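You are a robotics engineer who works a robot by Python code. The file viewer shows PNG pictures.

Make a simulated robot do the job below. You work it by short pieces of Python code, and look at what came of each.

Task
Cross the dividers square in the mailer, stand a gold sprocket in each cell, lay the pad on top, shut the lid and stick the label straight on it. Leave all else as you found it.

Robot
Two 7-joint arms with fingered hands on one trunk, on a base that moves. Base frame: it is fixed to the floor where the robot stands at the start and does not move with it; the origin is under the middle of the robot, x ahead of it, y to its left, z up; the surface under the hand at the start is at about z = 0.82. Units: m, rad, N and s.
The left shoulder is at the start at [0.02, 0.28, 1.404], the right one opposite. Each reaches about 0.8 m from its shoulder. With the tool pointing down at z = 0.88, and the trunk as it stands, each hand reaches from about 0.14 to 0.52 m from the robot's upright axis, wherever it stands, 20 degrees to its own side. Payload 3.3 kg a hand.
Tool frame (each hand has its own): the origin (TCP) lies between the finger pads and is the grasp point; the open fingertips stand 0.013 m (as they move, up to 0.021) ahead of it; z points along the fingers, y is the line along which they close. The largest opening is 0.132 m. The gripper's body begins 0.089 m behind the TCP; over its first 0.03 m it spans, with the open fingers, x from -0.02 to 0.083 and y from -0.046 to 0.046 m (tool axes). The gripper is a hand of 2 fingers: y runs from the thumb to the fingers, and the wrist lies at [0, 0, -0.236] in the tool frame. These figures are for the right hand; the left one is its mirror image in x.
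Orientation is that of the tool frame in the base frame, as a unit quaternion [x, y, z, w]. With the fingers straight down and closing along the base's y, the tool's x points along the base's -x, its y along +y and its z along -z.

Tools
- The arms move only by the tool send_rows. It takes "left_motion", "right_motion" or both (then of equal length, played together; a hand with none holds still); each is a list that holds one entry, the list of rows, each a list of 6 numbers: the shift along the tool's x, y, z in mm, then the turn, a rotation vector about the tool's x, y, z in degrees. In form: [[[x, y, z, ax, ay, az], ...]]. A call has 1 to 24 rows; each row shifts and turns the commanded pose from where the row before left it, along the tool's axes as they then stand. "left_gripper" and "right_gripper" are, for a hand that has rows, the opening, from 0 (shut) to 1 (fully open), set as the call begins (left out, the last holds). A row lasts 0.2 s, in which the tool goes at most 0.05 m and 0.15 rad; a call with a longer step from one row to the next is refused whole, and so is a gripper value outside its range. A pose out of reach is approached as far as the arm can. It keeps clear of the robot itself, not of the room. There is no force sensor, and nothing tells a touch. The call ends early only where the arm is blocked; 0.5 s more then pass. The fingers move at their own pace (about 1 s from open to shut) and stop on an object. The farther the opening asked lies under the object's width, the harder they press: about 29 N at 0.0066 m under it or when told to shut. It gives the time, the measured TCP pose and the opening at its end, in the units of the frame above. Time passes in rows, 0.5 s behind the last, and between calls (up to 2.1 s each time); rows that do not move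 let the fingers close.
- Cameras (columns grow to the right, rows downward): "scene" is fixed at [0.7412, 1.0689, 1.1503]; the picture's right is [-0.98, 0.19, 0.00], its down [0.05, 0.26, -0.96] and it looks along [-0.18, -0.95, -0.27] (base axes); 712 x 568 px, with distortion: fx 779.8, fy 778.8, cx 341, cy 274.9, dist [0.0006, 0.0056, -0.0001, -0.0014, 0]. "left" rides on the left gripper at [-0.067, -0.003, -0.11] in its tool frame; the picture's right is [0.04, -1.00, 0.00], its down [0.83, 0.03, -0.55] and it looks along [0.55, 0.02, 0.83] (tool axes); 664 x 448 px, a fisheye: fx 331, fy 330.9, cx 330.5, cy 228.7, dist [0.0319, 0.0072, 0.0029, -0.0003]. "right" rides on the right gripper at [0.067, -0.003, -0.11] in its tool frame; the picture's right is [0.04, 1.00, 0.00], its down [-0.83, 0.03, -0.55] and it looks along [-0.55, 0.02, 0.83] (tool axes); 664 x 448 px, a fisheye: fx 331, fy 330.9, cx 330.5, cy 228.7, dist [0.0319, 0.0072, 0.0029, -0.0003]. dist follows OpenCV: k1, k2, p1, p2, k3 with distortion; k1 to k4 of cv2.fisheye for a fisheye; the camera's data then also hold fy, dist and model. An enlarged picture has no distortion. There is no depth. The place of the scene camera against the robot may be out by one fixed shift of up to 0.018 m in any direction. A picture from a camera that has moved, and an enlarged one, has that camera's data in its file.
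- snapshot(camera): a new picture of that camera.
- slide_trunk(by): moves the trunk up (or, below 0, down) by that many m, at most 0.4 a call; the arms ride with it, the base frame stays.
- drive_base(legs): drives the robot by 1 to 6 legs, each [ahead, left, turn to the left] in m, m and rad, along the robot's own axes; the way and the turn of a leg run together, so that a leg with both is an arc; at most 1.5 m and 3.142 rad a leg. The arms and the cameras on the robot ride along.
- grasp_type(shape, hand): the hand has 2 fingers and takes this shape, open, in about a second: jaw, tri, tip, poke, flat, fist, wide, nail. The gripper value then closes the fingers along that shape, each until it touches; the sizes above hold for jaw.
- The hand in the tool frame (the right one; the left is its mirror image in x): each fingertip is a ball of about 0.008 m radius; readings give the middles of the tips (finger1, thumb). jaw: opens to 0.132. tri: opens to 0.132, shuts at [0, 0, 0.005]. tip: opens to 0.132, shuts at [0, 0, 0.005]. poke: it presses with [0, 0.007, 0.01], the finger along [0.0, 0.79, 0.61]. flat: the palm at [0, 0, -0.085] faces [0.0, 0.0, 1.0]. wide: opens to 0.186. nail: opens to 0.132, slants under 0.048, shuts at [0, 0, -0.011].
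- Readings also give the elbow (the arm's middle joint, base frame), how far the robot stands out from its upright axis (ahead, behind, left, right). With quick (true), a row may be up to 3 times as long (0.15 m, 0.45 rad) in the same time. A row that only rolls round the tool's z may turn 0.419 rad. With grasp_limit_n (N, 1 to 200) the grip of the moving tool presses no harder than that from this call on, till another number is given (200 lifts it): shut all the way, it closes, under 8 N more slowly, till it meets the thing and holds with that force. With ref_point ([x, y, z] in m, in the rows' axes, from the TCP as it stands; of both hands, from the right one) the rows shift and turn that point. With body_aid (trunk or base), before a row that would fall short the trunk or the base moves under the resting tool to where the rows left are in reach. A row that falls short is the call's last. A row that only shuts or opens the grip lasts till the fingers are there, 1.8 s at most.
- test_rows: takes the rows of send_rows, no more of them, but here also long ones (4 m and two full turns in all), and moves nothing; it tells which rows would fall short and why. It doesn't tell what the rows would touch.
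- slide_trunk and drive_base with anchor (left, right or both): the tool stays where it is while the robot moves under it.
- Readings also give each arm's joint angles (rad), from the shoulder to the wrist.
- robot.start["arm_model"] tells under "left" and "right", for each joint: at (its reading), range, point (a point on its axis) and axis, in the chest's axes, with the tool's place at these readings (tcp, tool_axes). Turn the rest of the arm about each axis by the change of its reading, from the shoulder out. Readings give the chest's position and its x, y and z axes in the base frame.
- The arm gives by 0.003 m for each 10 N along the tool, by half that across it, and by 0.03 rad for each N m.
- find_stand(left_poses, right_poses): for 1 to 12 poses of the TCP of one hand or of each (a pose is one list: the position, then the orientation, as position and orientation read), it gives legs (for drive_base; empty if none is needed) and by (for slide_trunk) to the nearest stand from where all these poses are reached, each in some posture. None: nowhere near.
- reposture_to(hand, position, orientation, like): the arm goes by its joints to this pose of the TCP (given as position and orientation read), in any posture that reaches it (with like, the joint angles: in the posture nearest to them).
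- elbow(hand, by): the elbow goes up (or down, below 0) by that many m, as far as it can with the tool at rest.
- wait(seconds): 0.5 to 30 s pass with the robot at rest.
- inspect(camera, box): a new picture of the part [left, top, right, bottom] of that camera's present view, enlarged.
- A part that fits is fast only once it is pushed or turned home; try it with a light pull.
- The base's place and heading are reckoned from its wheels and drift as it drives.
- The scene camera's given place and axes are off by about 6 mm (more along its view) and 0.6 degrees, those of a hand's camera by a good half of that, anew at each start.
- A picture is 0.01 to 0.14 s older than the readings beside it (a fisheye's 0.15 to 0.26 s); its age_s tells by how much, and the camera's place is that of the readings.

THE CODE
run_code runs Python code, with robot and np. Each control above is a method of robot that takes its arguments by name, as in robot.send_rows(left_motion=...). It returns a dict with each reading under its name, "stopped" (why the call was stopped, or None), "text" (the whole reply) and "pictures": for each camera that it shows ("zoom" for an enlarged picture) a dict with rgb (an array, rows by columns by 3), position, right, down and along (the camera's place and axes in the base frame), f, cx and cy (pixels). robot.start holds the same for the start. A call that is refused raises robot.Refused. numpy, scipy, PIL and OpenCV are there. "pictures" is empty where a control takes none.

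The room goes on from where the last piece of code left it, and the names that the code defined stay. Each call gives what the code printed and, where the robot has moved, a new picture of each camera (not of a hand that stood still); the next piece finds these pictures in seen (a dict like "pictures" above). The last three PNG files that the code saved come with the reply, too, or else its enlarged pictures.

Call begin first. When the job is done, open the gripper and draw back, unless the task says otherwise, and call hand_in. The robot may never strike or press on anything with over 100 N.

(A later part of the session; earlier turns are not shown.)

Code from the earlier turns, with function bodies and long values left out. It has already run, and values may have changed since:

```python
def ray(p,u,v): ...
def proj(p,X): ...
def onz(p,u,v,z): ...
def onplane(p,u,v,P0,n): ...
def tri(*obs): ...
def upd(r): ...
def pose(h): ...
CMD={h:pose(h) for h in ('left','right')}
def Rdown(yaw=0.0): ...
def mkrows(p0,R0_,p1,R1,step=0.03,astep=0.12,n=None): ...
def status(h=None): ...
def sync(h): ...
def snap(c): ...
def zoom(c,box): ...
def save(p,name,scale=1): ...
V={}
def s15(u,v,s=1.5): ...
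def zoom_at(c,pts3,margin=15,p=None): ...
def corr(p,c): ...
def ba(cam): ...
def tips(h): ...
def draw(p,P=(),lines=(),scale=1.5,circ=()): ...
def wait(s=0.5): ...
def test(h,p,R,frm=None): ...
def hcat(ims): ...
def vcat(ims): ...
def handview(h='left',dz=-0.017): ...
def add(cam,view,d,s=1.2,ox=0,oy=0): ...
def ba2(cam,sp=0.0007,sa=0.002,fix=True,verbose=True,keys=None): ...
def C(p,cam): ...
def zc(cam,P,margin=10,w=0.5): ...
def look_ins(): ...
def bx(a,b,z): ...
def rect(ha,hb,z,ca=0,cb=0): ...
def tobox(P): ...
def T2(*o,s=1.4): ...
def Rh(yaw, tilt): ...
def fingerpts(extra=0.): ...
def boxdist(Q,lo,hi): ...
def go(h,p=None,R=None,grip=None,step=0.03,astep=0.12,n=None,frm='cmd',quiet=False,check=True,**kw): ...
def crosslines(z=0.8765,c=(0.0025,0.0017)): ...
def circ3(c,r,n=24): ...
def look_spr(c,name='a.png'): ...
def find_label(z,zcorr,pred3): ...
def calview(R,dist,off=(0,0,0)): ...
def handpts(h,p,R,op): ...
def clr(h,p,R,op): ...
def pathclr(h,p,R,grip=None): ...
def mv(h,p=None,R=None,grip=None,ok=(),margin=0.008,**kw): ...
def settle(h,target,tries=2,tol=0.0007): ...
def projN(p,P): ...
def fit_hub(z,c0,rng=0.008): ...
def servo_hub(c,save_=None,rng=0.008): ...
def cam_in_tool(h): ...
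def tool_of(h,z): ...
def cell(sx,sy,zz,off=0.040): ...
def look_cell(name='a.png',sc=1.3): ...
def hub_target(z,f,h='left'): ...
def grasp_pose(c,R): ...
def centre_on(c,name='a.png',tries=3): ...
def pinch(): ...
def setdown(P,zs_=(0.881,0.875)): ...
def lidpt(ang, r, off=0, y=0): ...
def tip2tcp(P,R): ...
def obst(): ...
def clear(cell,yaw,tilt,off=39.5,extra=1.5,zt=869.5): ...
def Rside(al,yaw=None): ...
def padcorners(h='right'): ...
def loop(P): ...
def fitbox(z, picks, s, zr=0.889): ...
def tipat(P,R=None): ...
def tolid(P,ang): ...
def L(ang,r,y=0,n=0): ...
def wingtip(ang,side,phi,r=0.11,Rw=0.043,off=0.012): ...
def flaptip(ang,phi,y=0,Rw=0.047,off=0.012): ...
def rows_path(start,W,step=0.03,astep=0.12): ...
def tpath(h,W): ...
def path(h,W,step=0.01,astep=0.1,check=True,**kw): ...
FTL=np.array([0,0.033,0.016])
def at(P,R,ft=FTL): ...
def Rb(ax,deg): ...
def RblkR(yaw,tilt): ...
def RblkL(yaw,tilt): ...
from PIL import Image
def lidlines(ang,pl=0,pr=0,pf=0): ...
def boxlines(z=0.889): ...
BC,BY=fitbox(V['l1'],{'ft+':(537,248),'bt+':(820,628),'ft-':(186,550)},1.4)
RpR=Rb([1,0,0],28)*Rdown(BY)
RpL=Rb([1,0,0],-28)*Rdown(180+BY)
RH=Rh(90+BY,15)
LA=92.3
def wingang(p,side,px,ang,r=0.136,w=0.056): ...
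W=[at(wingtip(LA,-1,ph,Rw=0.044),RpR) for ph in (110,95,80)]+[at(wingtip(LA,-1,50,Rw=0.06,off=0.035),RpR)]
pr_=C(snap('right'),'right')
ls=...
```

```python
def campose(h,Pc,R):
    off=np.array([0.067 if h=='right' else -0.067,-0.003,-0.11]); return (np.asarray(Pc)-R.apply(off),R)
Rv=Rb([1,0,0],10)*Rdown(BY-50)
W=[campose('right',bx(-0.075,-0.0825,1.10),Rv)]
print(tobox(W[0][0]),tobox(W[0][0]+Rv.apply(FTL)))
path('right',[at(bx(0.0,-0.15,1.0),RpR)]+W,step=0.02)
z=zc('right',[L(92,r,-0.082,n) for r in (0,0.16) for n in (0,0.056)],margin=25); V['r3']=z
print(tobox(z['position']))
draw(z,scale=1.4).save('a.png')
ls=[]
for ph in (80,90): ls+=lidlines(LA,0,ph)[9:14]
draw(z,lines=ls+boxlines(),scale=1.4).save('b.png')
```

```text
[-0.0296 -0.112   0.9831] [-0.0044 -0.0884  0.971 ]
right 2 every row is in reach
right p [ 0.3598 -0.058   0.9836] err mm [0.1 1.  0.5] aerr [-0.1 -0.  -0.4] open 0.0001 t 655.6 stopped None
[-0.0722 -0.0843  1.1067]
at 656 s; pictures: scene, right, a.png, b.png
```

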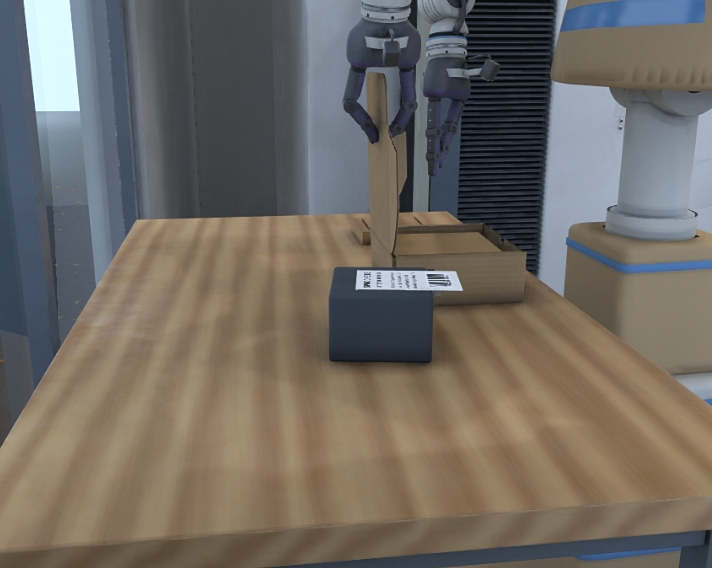

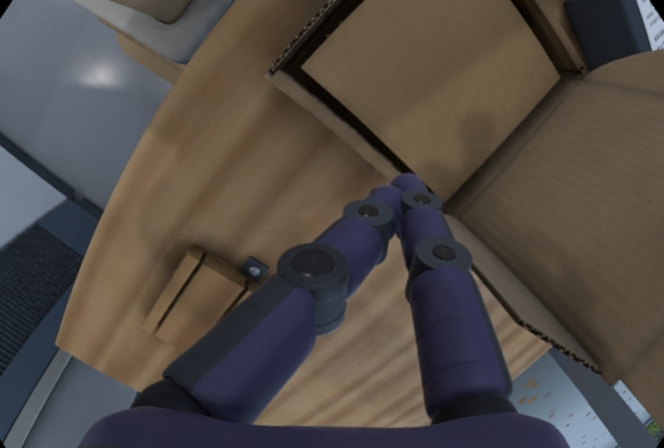

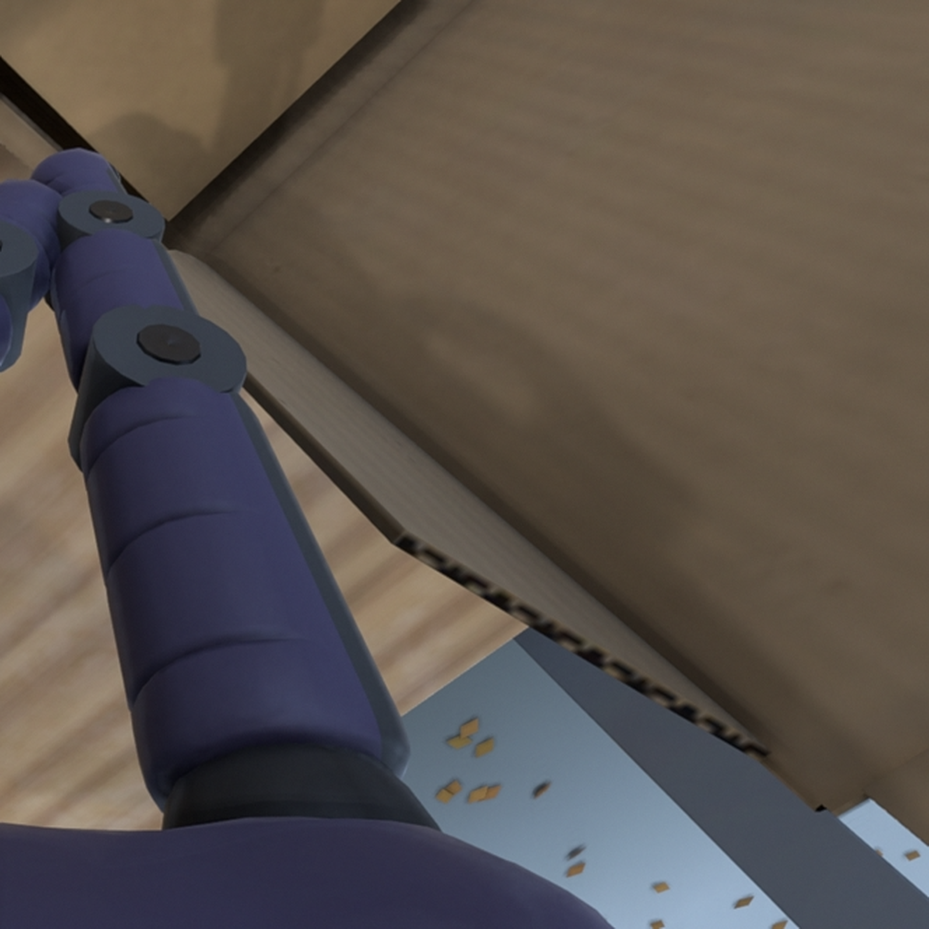

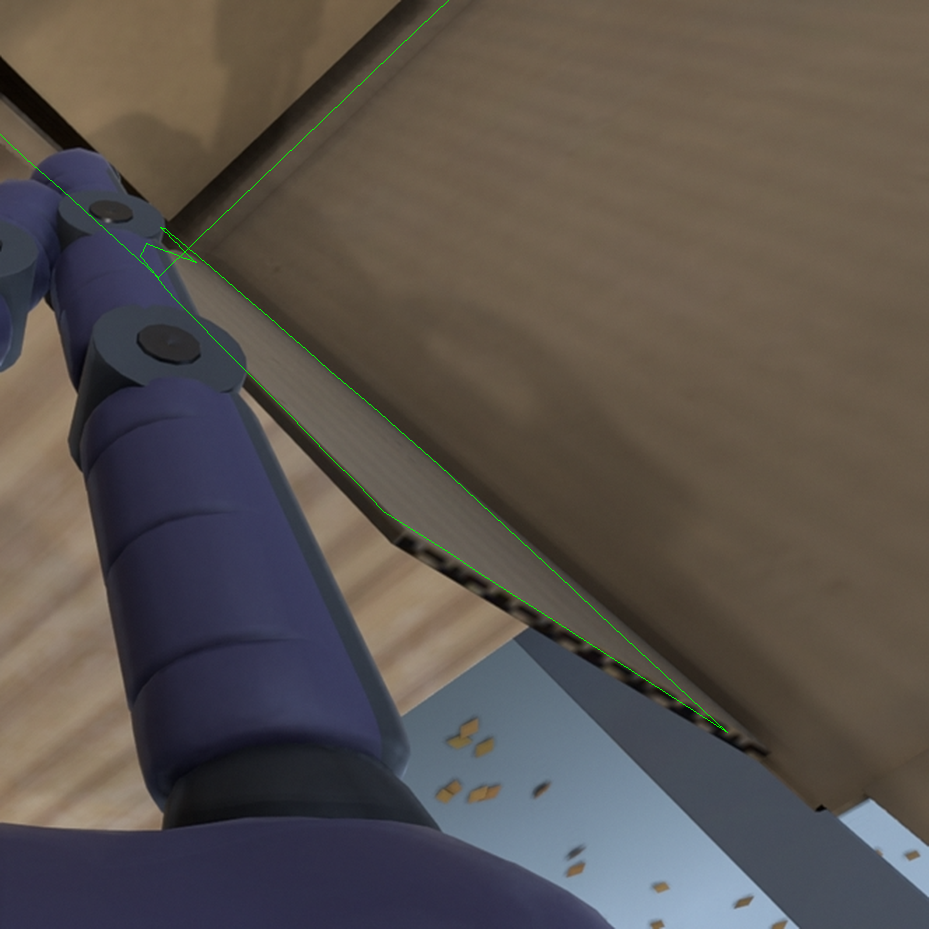

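```python
def foldR(phmax):
    path('right',[at(bx(0.0,-0.15,1.0),RpR),at(wingtip(LA,-1,70,Rw=0.047,off=0.022),RpR)],step=0.02)
    W=[at(wingtip(LA,-1,ph,Rw=0.044),RpR) for ph in list(np.arange(85,phmax-3,10))+[phmax]]
    path('right',W,step=0.008); wait(0.5)
    pr_=C(snap('right'),'right'); draw(pr_,lines=lidlines(LA,0,phmax)+boxlines(),scale=1.5).save('a.png')
    W=[at(wingtip(LA,-1,ph,Rw=0.044),RpR) for ph in (phmax-15,100,85)]+[at(wingtip(LA,-1,70,Rw=0.055,off=0.025),RpR)]
    path('right',W,step=0.01)
    path('right',[at(bx(0.0,-0.15,1.0),RpR),campose('right',bx(-0.075,-0.0825,1.10),Rv)],step=0.02)
    z=zc('right',[L(92,r,-0.082,n) for r in (0,0.16) for n in (0,0.056)],margin=25); V['r3']=z
    print(tobox(z['position']))
    ls=[]
    for ph in (80,90): ls+=lidlines(LA,0,ph)[9:14]
    draw(z,lines=ls+boxlines(),scale=1.4).save('b.png')
    draw(z,scale=1.4).save('c.png')
foldR(133)
```

```text
right 2 every row is in reach
right p [ 0.4461 -0.104   1.0002] err mm [2.3 3.  0.3] aerr [ 0.1  0.2 -0.3] open 0.0001 t 659.3 stopped None
right 6 every row is in reach
right p [ 0.4456 -0.0495  1.0007] err mm [ 1.3 -0.6  0.7] aerr [ 0.2  0.2 -0.1] open 0.0001 t 661.1 stopped None
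right 4 every row is in reach
right p [ 0.4386 -0.1115  1.0016] err mm [1.7 0.6 1.4] aerr [ 0.2  0.1 -0.1] open 0.0001 t 663.9 stopped None
right 2 every row is in reach
right p [ 0.3613 -0.0574  0.9841] err mm [1.6 1.6 1. ] aerr [-0.1 -0.1 -0.2] open 0.0001 t 667.0 stopped None
[-0.0719 -0.0848  1.1067]
at 667 s; pictures: scene, a.png, b.png, c.png
```

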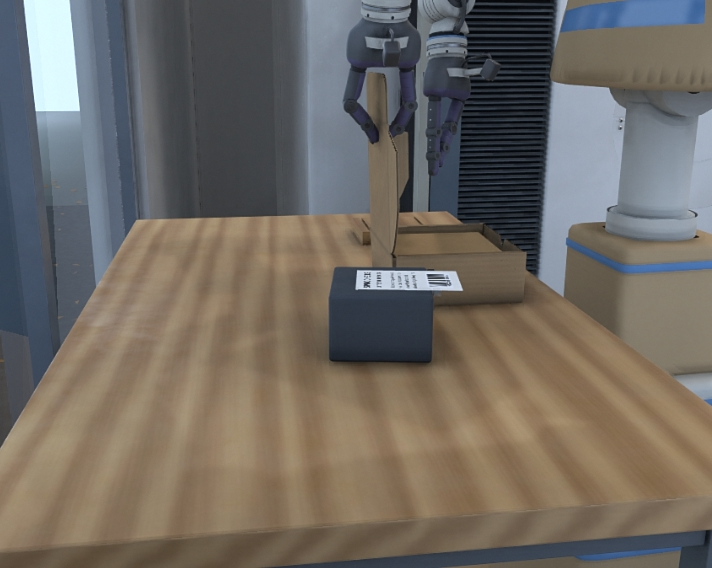

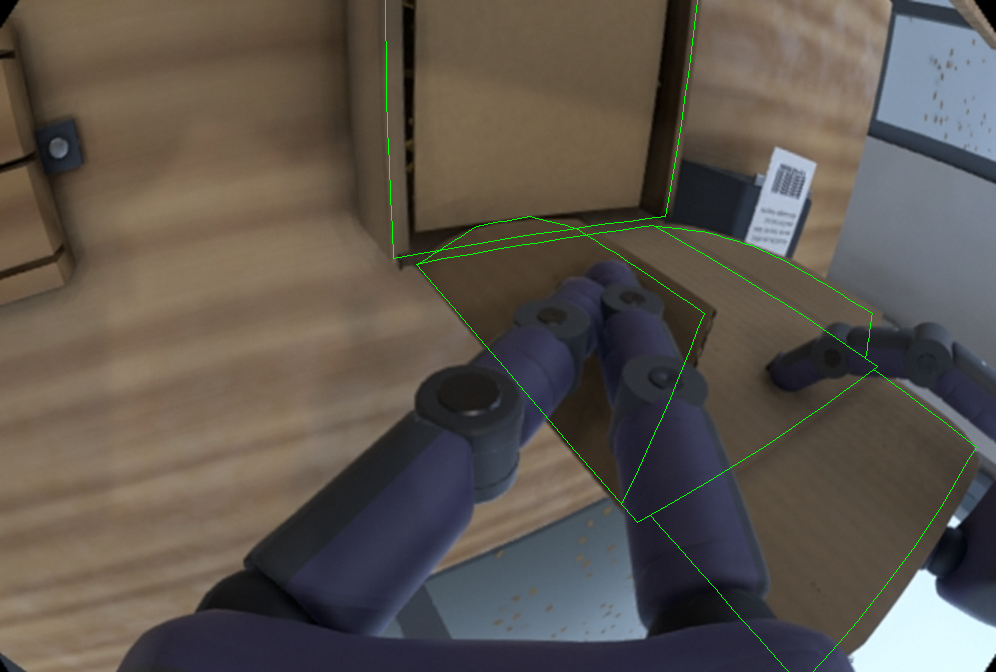

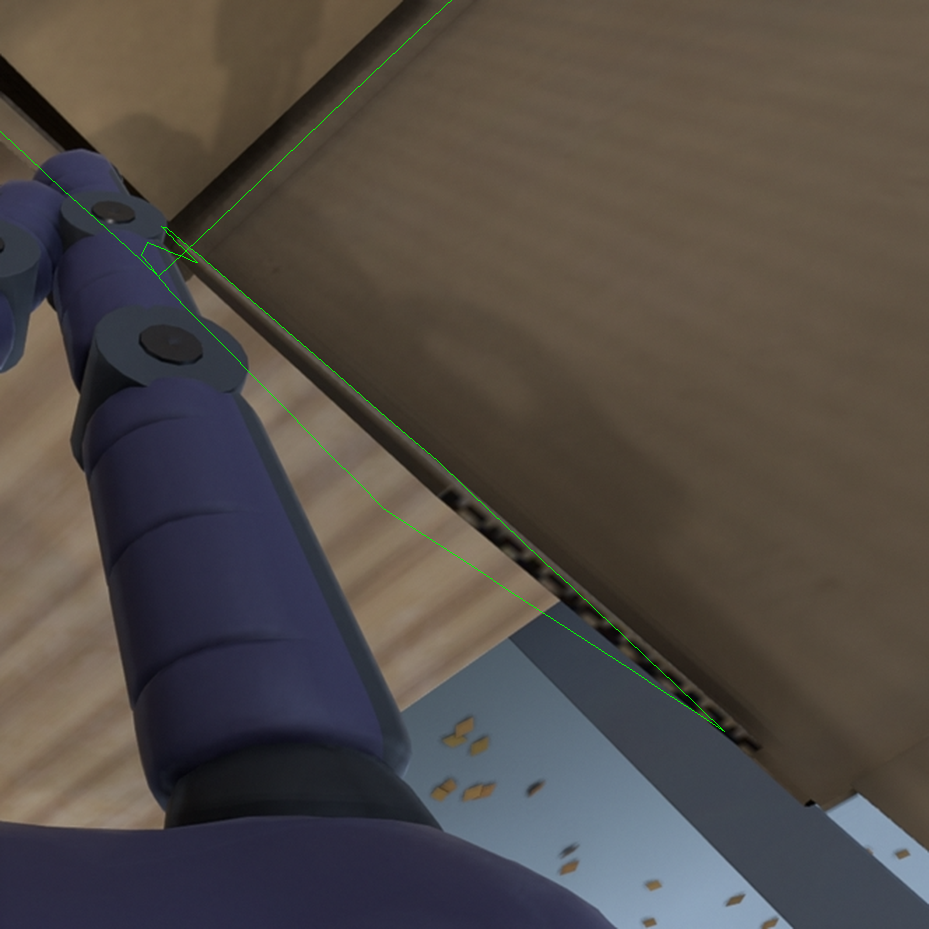

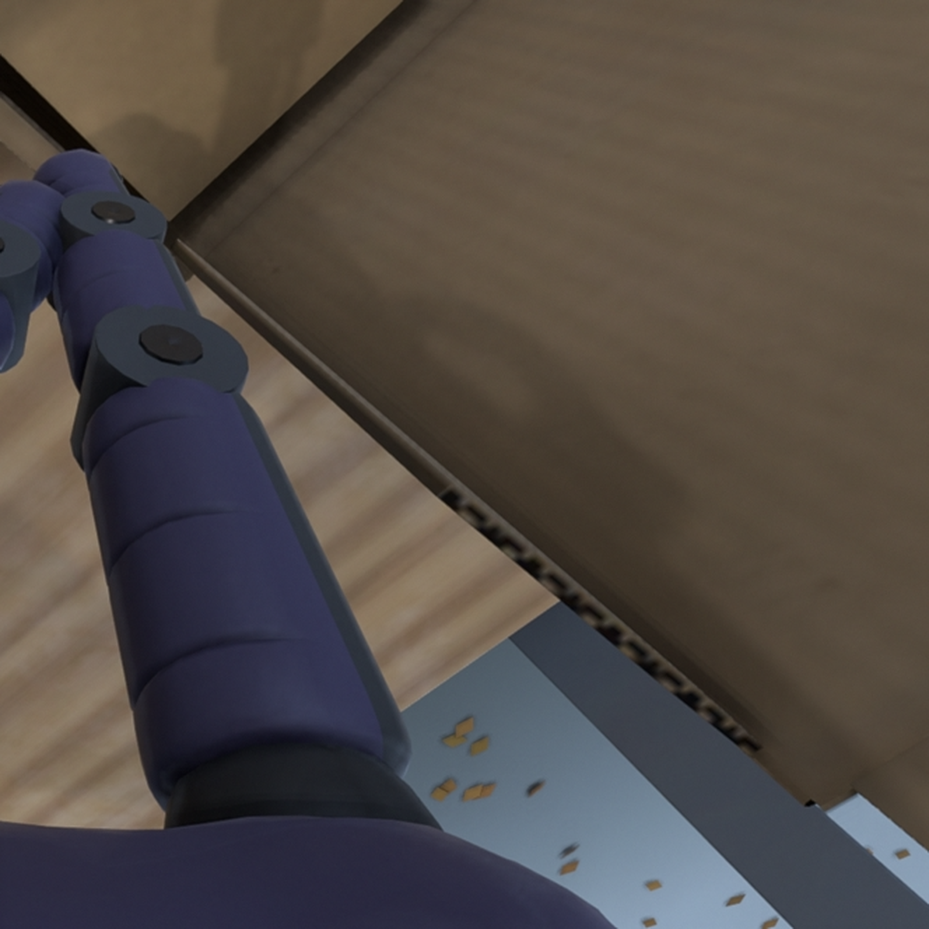

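```python
go('left',CMD['left'][0]+[0,0,0.0055],n=2,quiet=True)
upd(robot.send_rows(left_motion=[[[0,0,0,0,0,0]]],left_gripper=0.4))
go('left',L(92.6,0.265,0.02,-0.0015),RH,step=0.02)
go('left',bx(0.05,0.17,1.15),RH,step=0.03)
upd(robot.grasp_type(shape='flat',hand='left'))
path('left',[at(bx(0.06,0.195,1.06),RpL)],step=0.03)
# right hand
path('right',[(bx(-0.03,-0.17,1.08),Rb([1,0,0],15)*Rdown(BY))],step=0.03)
upd(robot.grasp_type(shape='jaw',hand='right'))
RHr=Rb([1,0,0],15)*Rdown(90+BY)
go('right',bx(0.0,-0.16,1.16),RHr,grip=0.4)
go('right',L(92.6,0.265,-0.018,-0.0015),RHr)
wait(0.5)
pr_=C(snap('right'),'right'); draw(pr_,lines=lidlines(93.5,0,88)+boxlines(),scale=1.5).save('a.png')
z2=zoom('scene',[290,10,470,154]); Image.fromarray(z2['rgb']).save('b.png')
```

```text
left p [0.5019 0.0633 1.1529] err mm [-0.3  0.5 -1.6] aerr [ 0.2 -0.1 -0.1] open 0.0532 t 671.9 stopped None
left p [0.4598 0.2166 1.1499] err mm [-0.2  0.2 -0.1] aerr [ 0.  -0.1 -0.1] open 0.0532 t 674.1 stopped None
left 2 every row is in reach
left p [0.4728 0.2783 1.0566] err mm [-1.8  1.2 -2. ] aerr [ 0.3 -0.1 -0.1] open 0.0001 t 678.7 stopped None
right 1 every row is in reach
right p [ 0.3555 -0.118   1.0806] err mm [ 0.5 -1.3  0.6] aerr [ 0.2  0.1 -0.3] open 0.0001 t 681.6 stopped None
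right p [ 0.3859 -0.109   1.1598] err mm [ 0.3 -0.  -0.2] aerr [ 0.  -0.2  0.2] open 0.0519 t 685.8 stopped None
right p [0.4989 0.026  1.1538] err mm [-0.5  1.1 -0.7] aerr [ 0.  -0.2  0.2] open 0.0519 t 687.6 stopped None
at 688 s; pictures: scene, right, left, a.png, b.png
```

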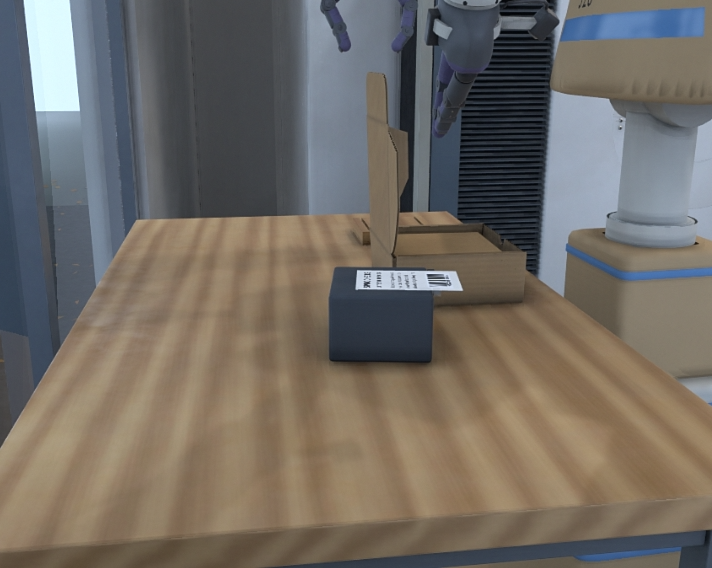

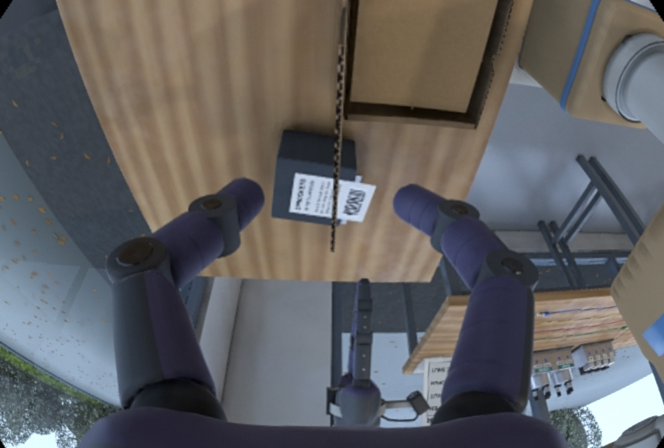

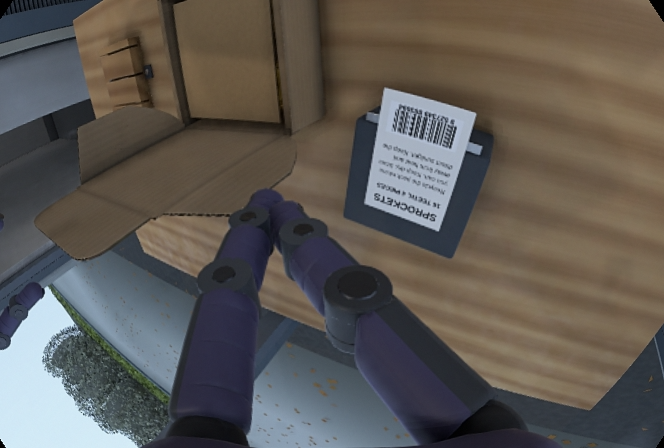

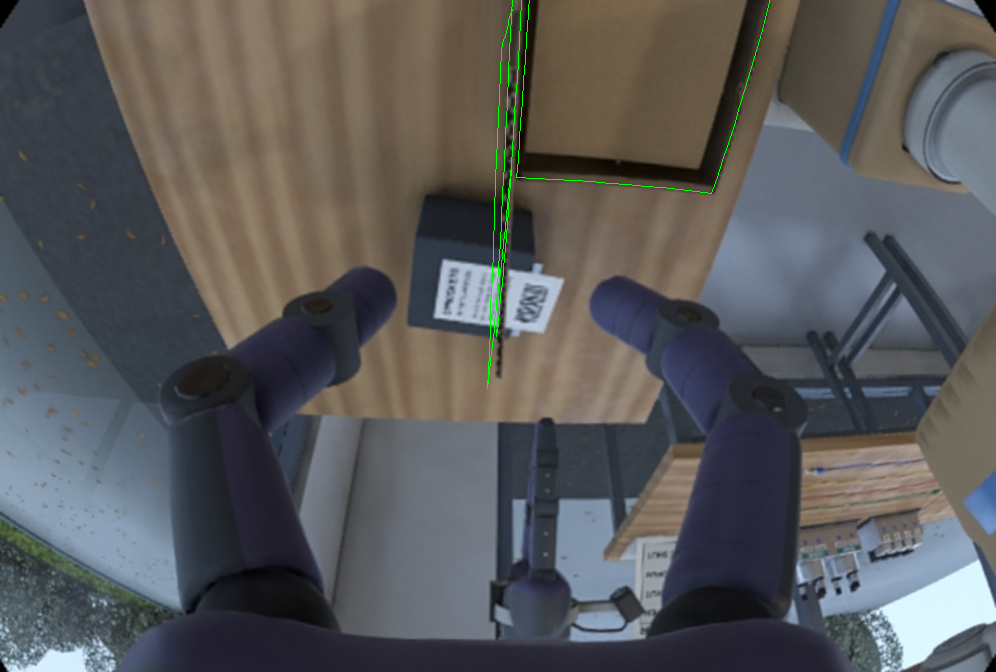

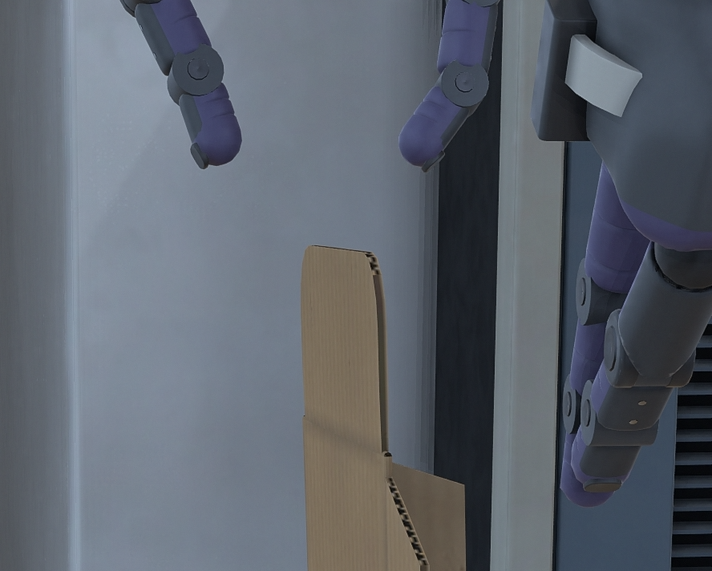

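```python
go('right',L(92.3,0.165,-0.018,-0.0015),RHr,step=0.02)
go('right',L(92.3,0.151,-0.018,-0.0015),RHr,step=0.007)
upd(robot.send_rows(right_motion=[[[0,0,0,0,0,0]]],right_gripper=0.0,grasp_limit_n=25))
wait(0.5); status('right')
p0=pose('right')[0]
go('right',CMD['right'][0]+[0,0,-0.0055],n=3)
wait(0.5); print(pose('right')[0]-p0)
LA=92.3
W=[at(wingtip(LA,1,0,Rw=0.10,off=0.035),RpL),at(wingtip(LA,1,0,Rw=0.045,off=0.028),RpL)]
path('left',W,step=0.02)
wait(0.5)
z2=zoom('scene',[290,10,470,154]); Image.fromarray(z2['rgb']).save('b.png')
pl_=C(snap('left'),'left'); draw(pl_,lines=lidlines(LA,0,88)+boxlines(),scale=1.5).save('a.png')
```

```text
right p [0.4974 0.0261 1.0548] err mm [3.4 0.8 0.1] aerr [-0.  -0.3  0.1] open 0.0519 t 690.1 stopped None
right p [0.4946 0.0274 1.0411] err mm [1.1 2.  0.4] aerr [-0.  -0.3  0.1] open 0.0519 t 691.0 stopped None
right p [0.4961 0.0257 1.0394] err mm [ 2.6  0.3 -1.3] aerr [ 0.  -0.2 -0.1] open 0.0 t 694.1 stopped None
right p [0.4967 0.0261 1.0381] err mm [3.2 0.7 2.9] aerr [ 0.2 -0.2  0.1] open 0.0 t 694.9 stopped None
[ 0.0008  0.0004 -0.0014]
left 2 every row is in reach
left p [0.5321 0.2023 0.9956] err mm [ 0.5 -0.7 -1.7] aerr [ 0.2 -0.1 -0.1] open 0.0001 t 697.6 stopped None
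at 698 s; pictures: scene, right, left, b.png, a.png
```

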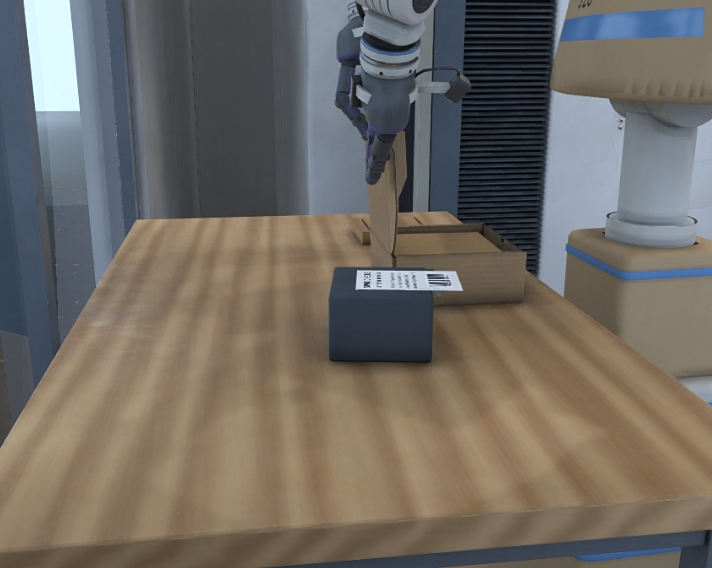

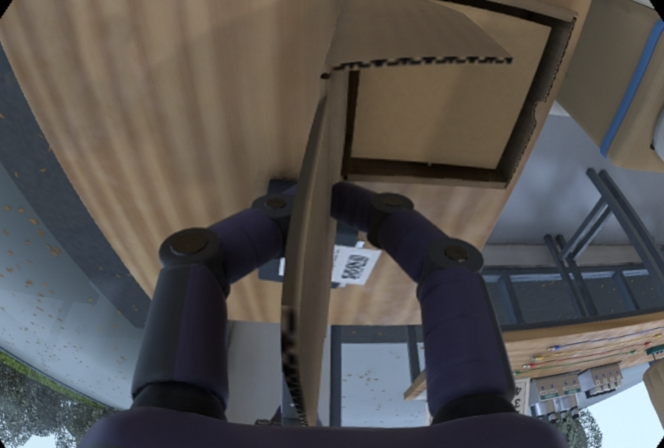

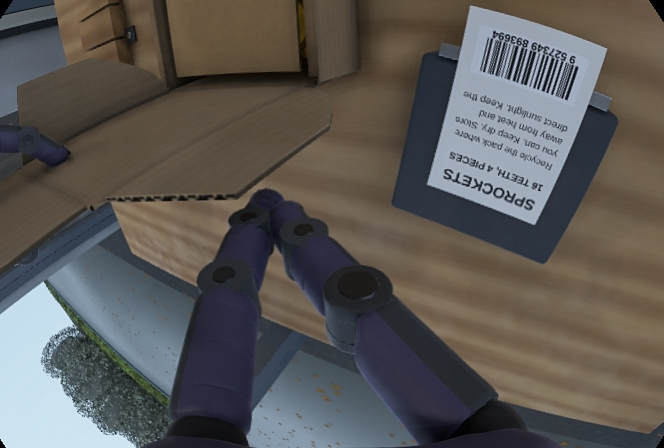

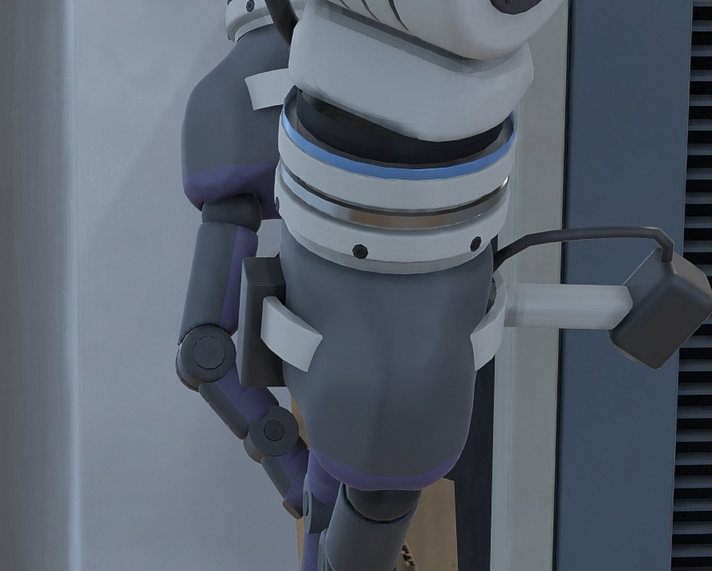

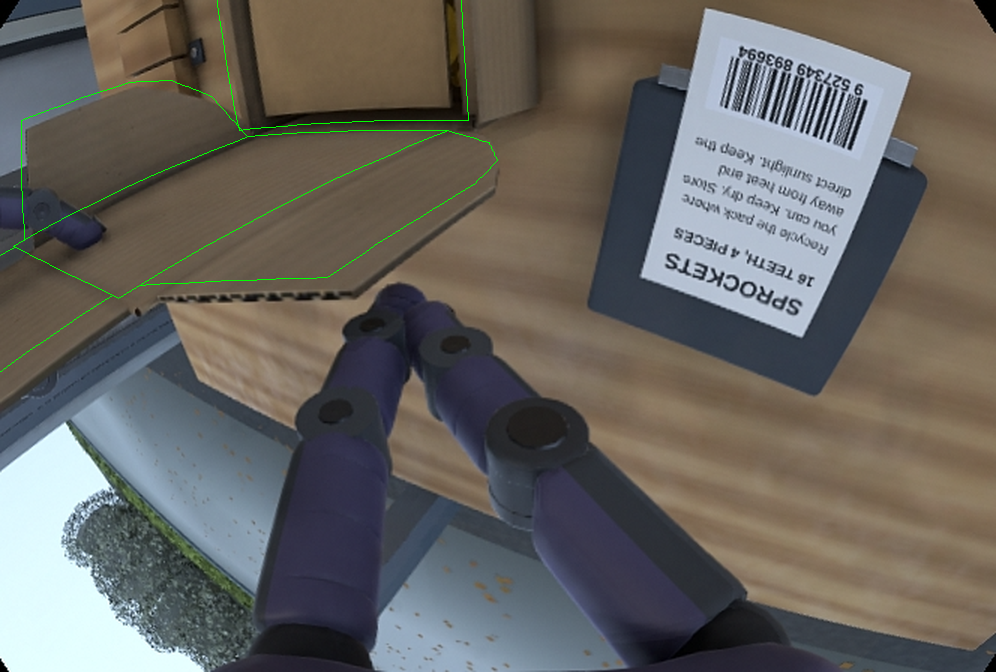

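```python
from scipy.optimize import least_squares
obs=[((0.157,0.0803,0),(160,296)),((0.136,0.1363,0),(349,292)),((0.164,0.0803,0),(137,309))]
f=lambda x: np.concatenate([proj(pl_,L(x[0],r,y+x[1],n))-np.array(s15(*px,1.5)) for (r,y,n),px in obs])
s=least_squares(f,[92,0]); print(s.x,s.fun.round(1))
LA=float(s.x[0])
W=[at(wingtip(LA,1,ph,Rw=0.045),RpL) for ph in (0,15,30,45,60)]
path('left',W,step=0.007)
wait(0.5); status('right')
pl_=C(snap('left'),'left'); draw(pl_,lines=lidlines(LA,60,88)+boxlines(),scale=1.5).save('a.png')
```

```text
[93.245  0.007] [-4.1  1.   2.6 -0.1 -2.9  1.8]
left 5 every row is in reach
left p [0.4718 0.1973 0.998 ] err mm [ 0.   2.  -2.2] aerr [ 0.2 -0.2  0.2] open 0.0001 t 700.8 stopped None
right p [0.4964 0.0261 1.038 ] err mm [2.9 0.7 2.8] aerr [ 0.3 -0.1  0.1] open 0.0 t 701.3 stopped None
at 701 s; pictures: scene, left, a.png
```

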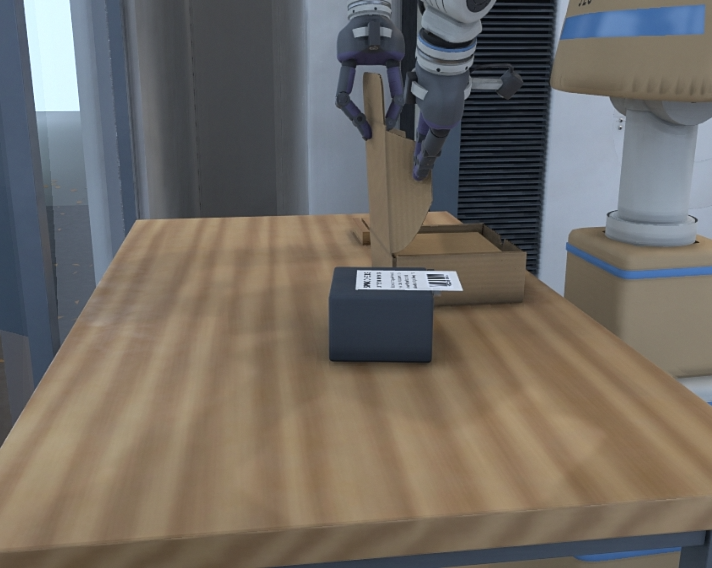

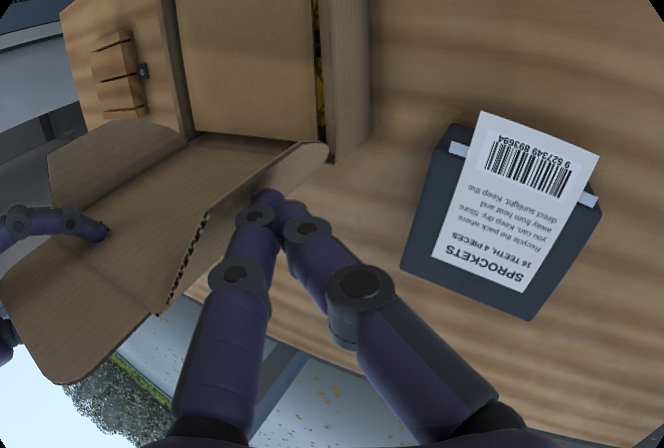

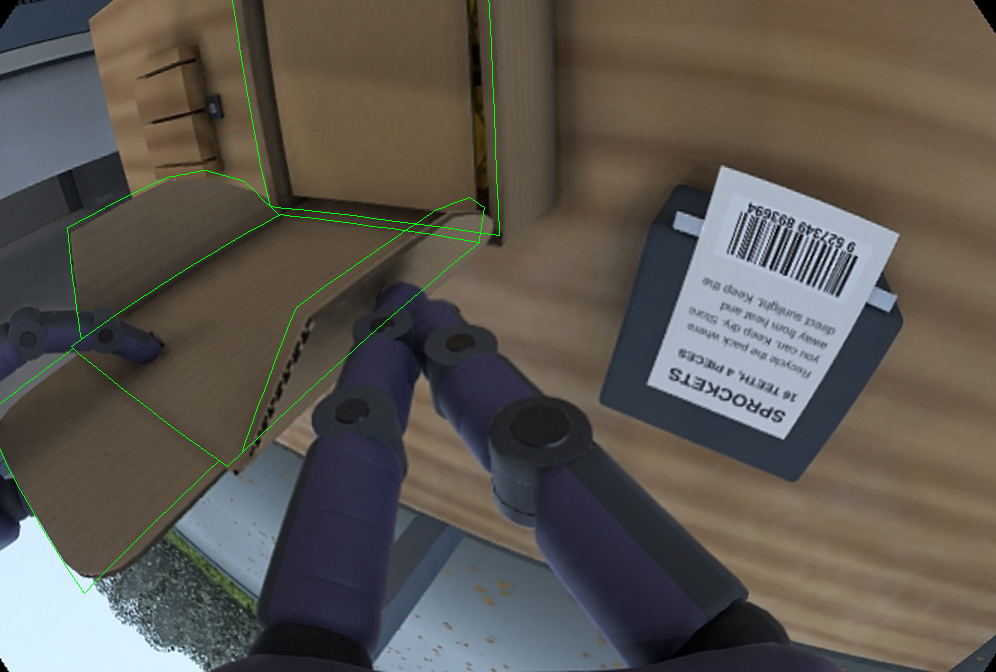

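```python
RvL=Rb([1,0,0],-10)*Rdown(180+BY+50)
def foldL(phmax,first=False):
    if not first: path('left',[at(bx(0.0,0.15,1.0),RpL),at(wingtip(LA,1,70,Rw=0.047,off=0.022),RpL)],step=0.02)
    W=[at(wingtip(LA,1,ph,Rw=0.044),RpL) for ph in list(np.arange(75 if first else 85,phmax-3,10))+[phmax]]
    path('left',W,step=0.008); wait(0.5)
    pr_=C(snap('left'),'left'); draw(pr_,lines=lidlines(LA,phmax,88)+boxlines(),scale=1.5).save('a.png')
    W=[at(wingtip(LA,1,ph,Rw=0.044),RpL) for ph in (phmax-15,100,85)]+[at(wingtip(LA,1,70,Rw=0.055,off=0.025),RpL)]
    path('left',W,step=0.01)
    path('left',[at(bx(0.0,0.15,1.0),RpL),campose('left',bx(-0.075,0.0825,1.10),RvL)],step=0.02)
    z=zc('left',[L(92,r,0.082,n) for r in (0,0.16) for n in (0,0.056)],margin=25); V['l3']=z
    print(tobox(z['position']))
    ls=[]
    for ph in (80,90): ls+=lidlines(LA,ph,0)[4:9]
    draw(z,lines=ls+boxlines(),scale=1.4).save('b.png')
    draw(z,scale=1.4).save('c.png')
foldL(128,True)
```

```text
left 6 every row is in reach
left p [0.4579 0.147  1.0002] err mm [-1.1  1.4 -0.5] aerr [ 0.3 -0.1 -0.2] open 0.0001 t 703.2 stopped None
left 4 every row is in reach
left p [0.4619 0.2053 0.9983] err mm [-0.5 -0.1 -2.4] aerr [ 0.2 -0.2 -0.2] open 0.0001 t 705.9 stopped None
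left 2 every row is in reach
left p [0.3757 0.1652 0.9807] err mm [-0.6  0.7 -2.4] aerr [0.2 0.  0.2] open 0.0001 t 708.9 stopped None
[-0.0764  0.0793  1.0972]
at 709 s; pictures: scene, left, a.png, b.png, c.png
```

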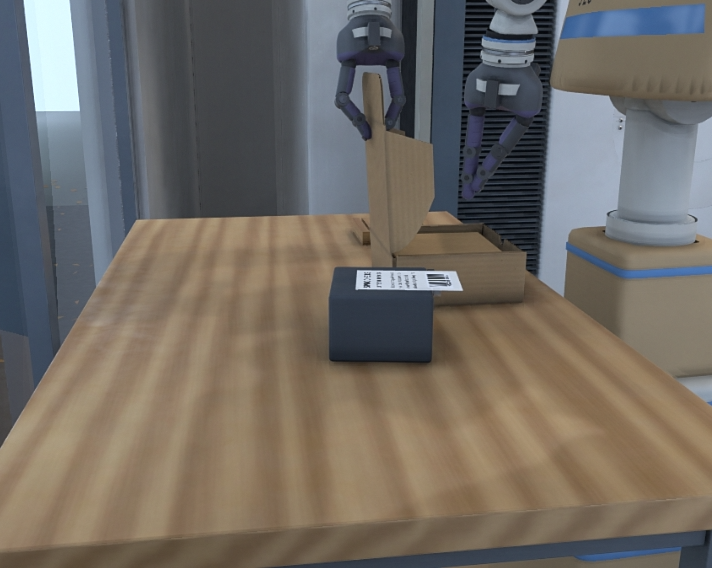

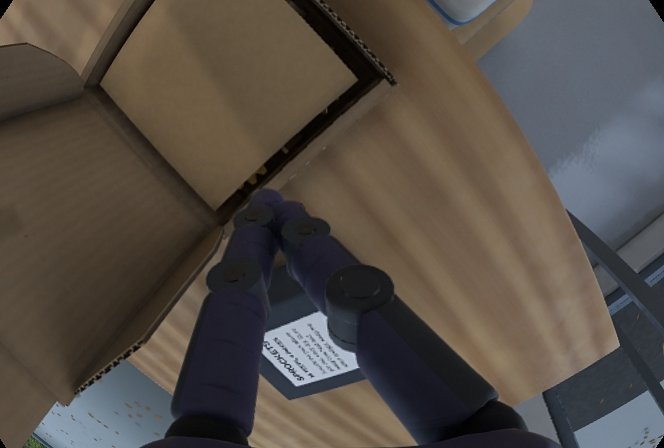

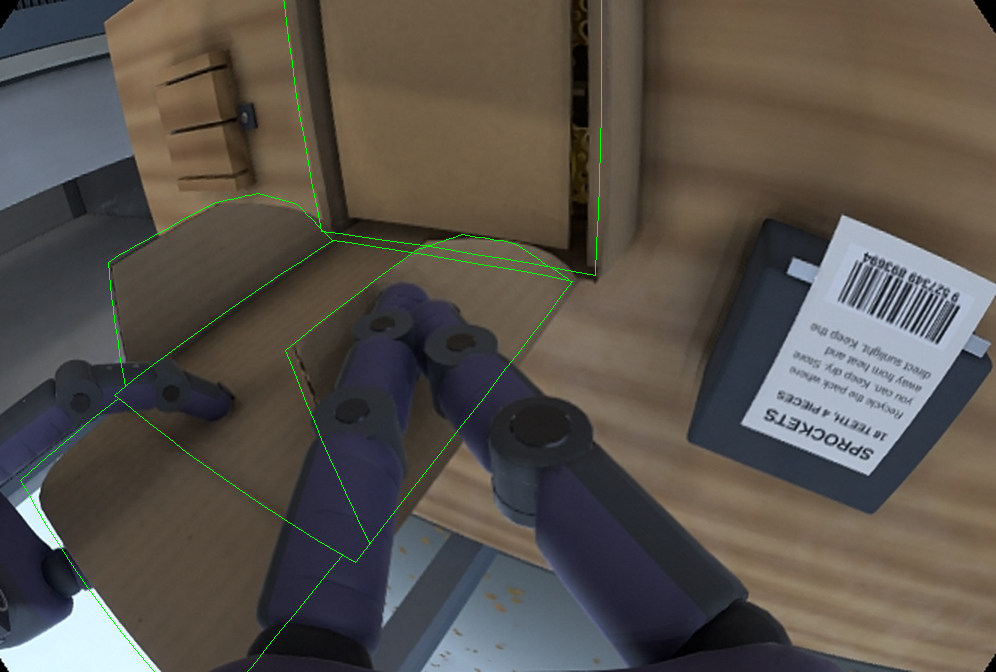

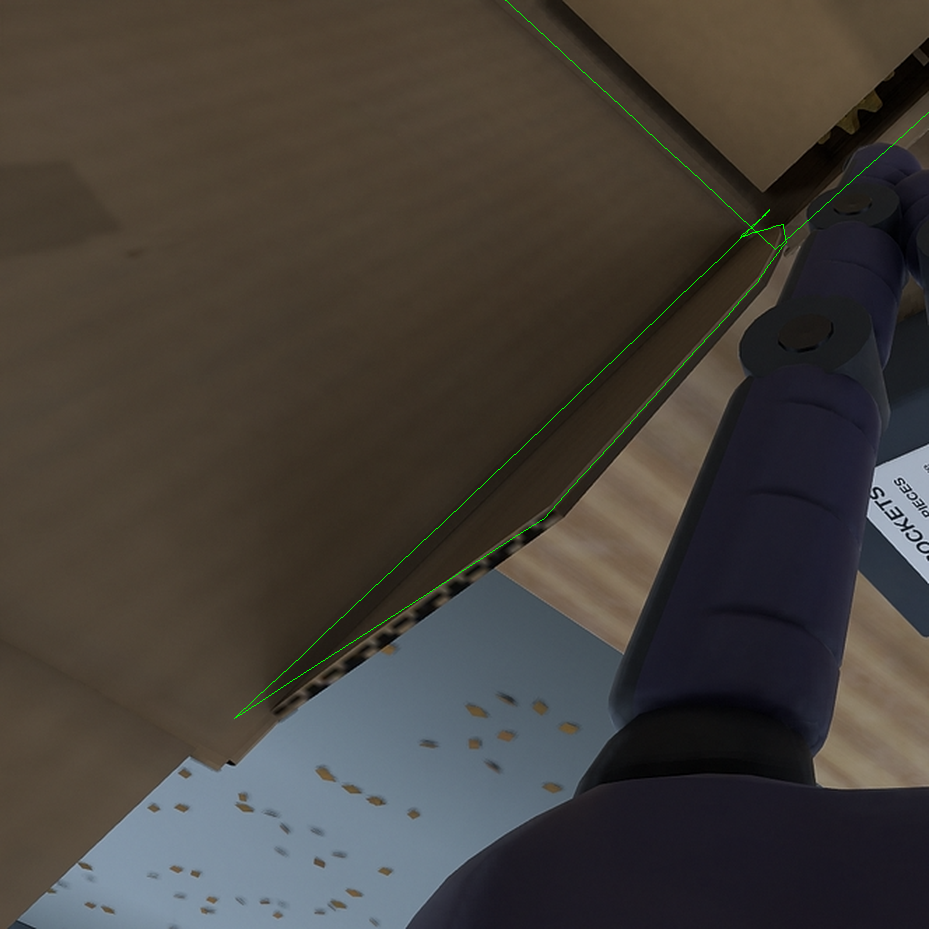

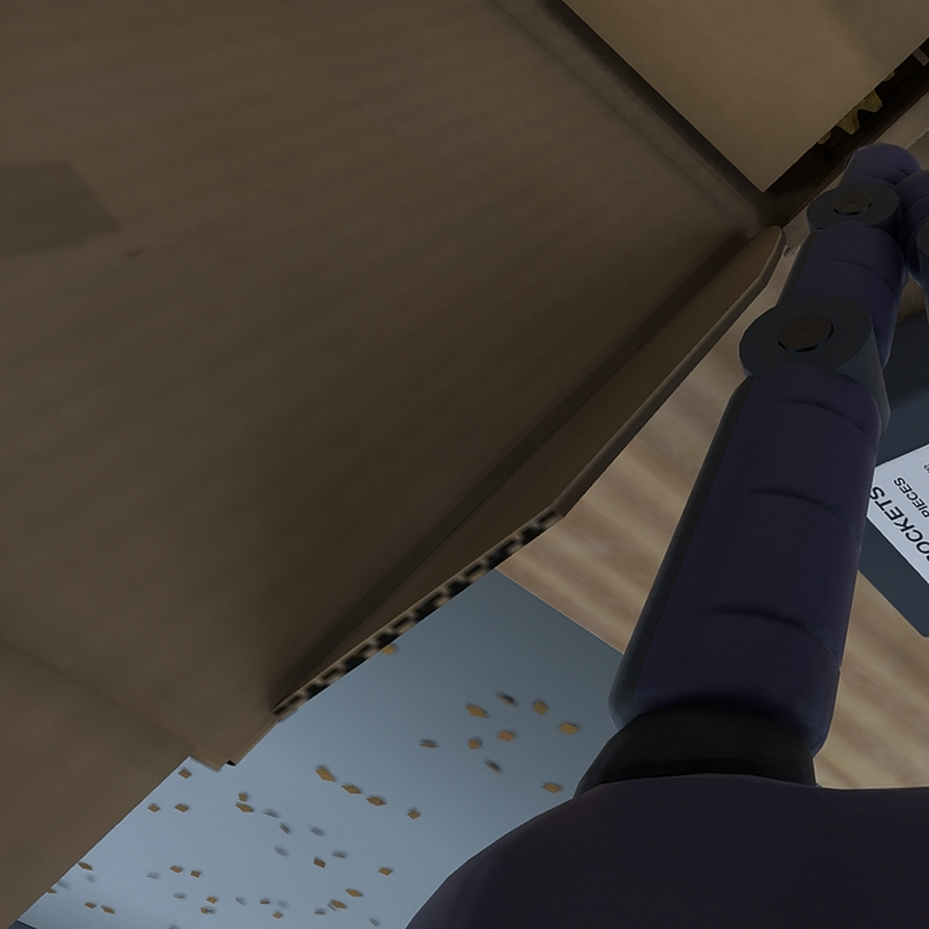

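```python
foldL(134.5)
```

```text
left 2 every row is in reach
left p [0.4682 0.1992 0.999 ] err mm [-0.2 -0.2 -1.4] aerr [ 0.2 -0.2 -0.3] open 0.0001 t 712.5 stopped None
left 6 every row is in reach
left p [0.4609 0.142  0.9979] err mm [ 0.   1.2 -2.6] aerr [ 0.3 -0.2 -0.3] open 0.0001 t 714.5 stopped None
left 4 every row is in reach
left p [0.4621 0.2066 0.9998] err mm [-0.3  1.2 -0.9] aerr [ 0.2 -0.4 -0.2] open 0.0001 t 717.2 stopped None
left 2 every row is in reach
left p [0.3776 0.1658 0.9808] err mm [ 1.3  1.3 -2.3] aerr [ 0.4 -0.2  0.2] open 0.0001 t 720.2 stopped None
[-0.0744  0.0779  1.0977]
at 721 s; pictures: scene, a.png, b.png, c.png
```

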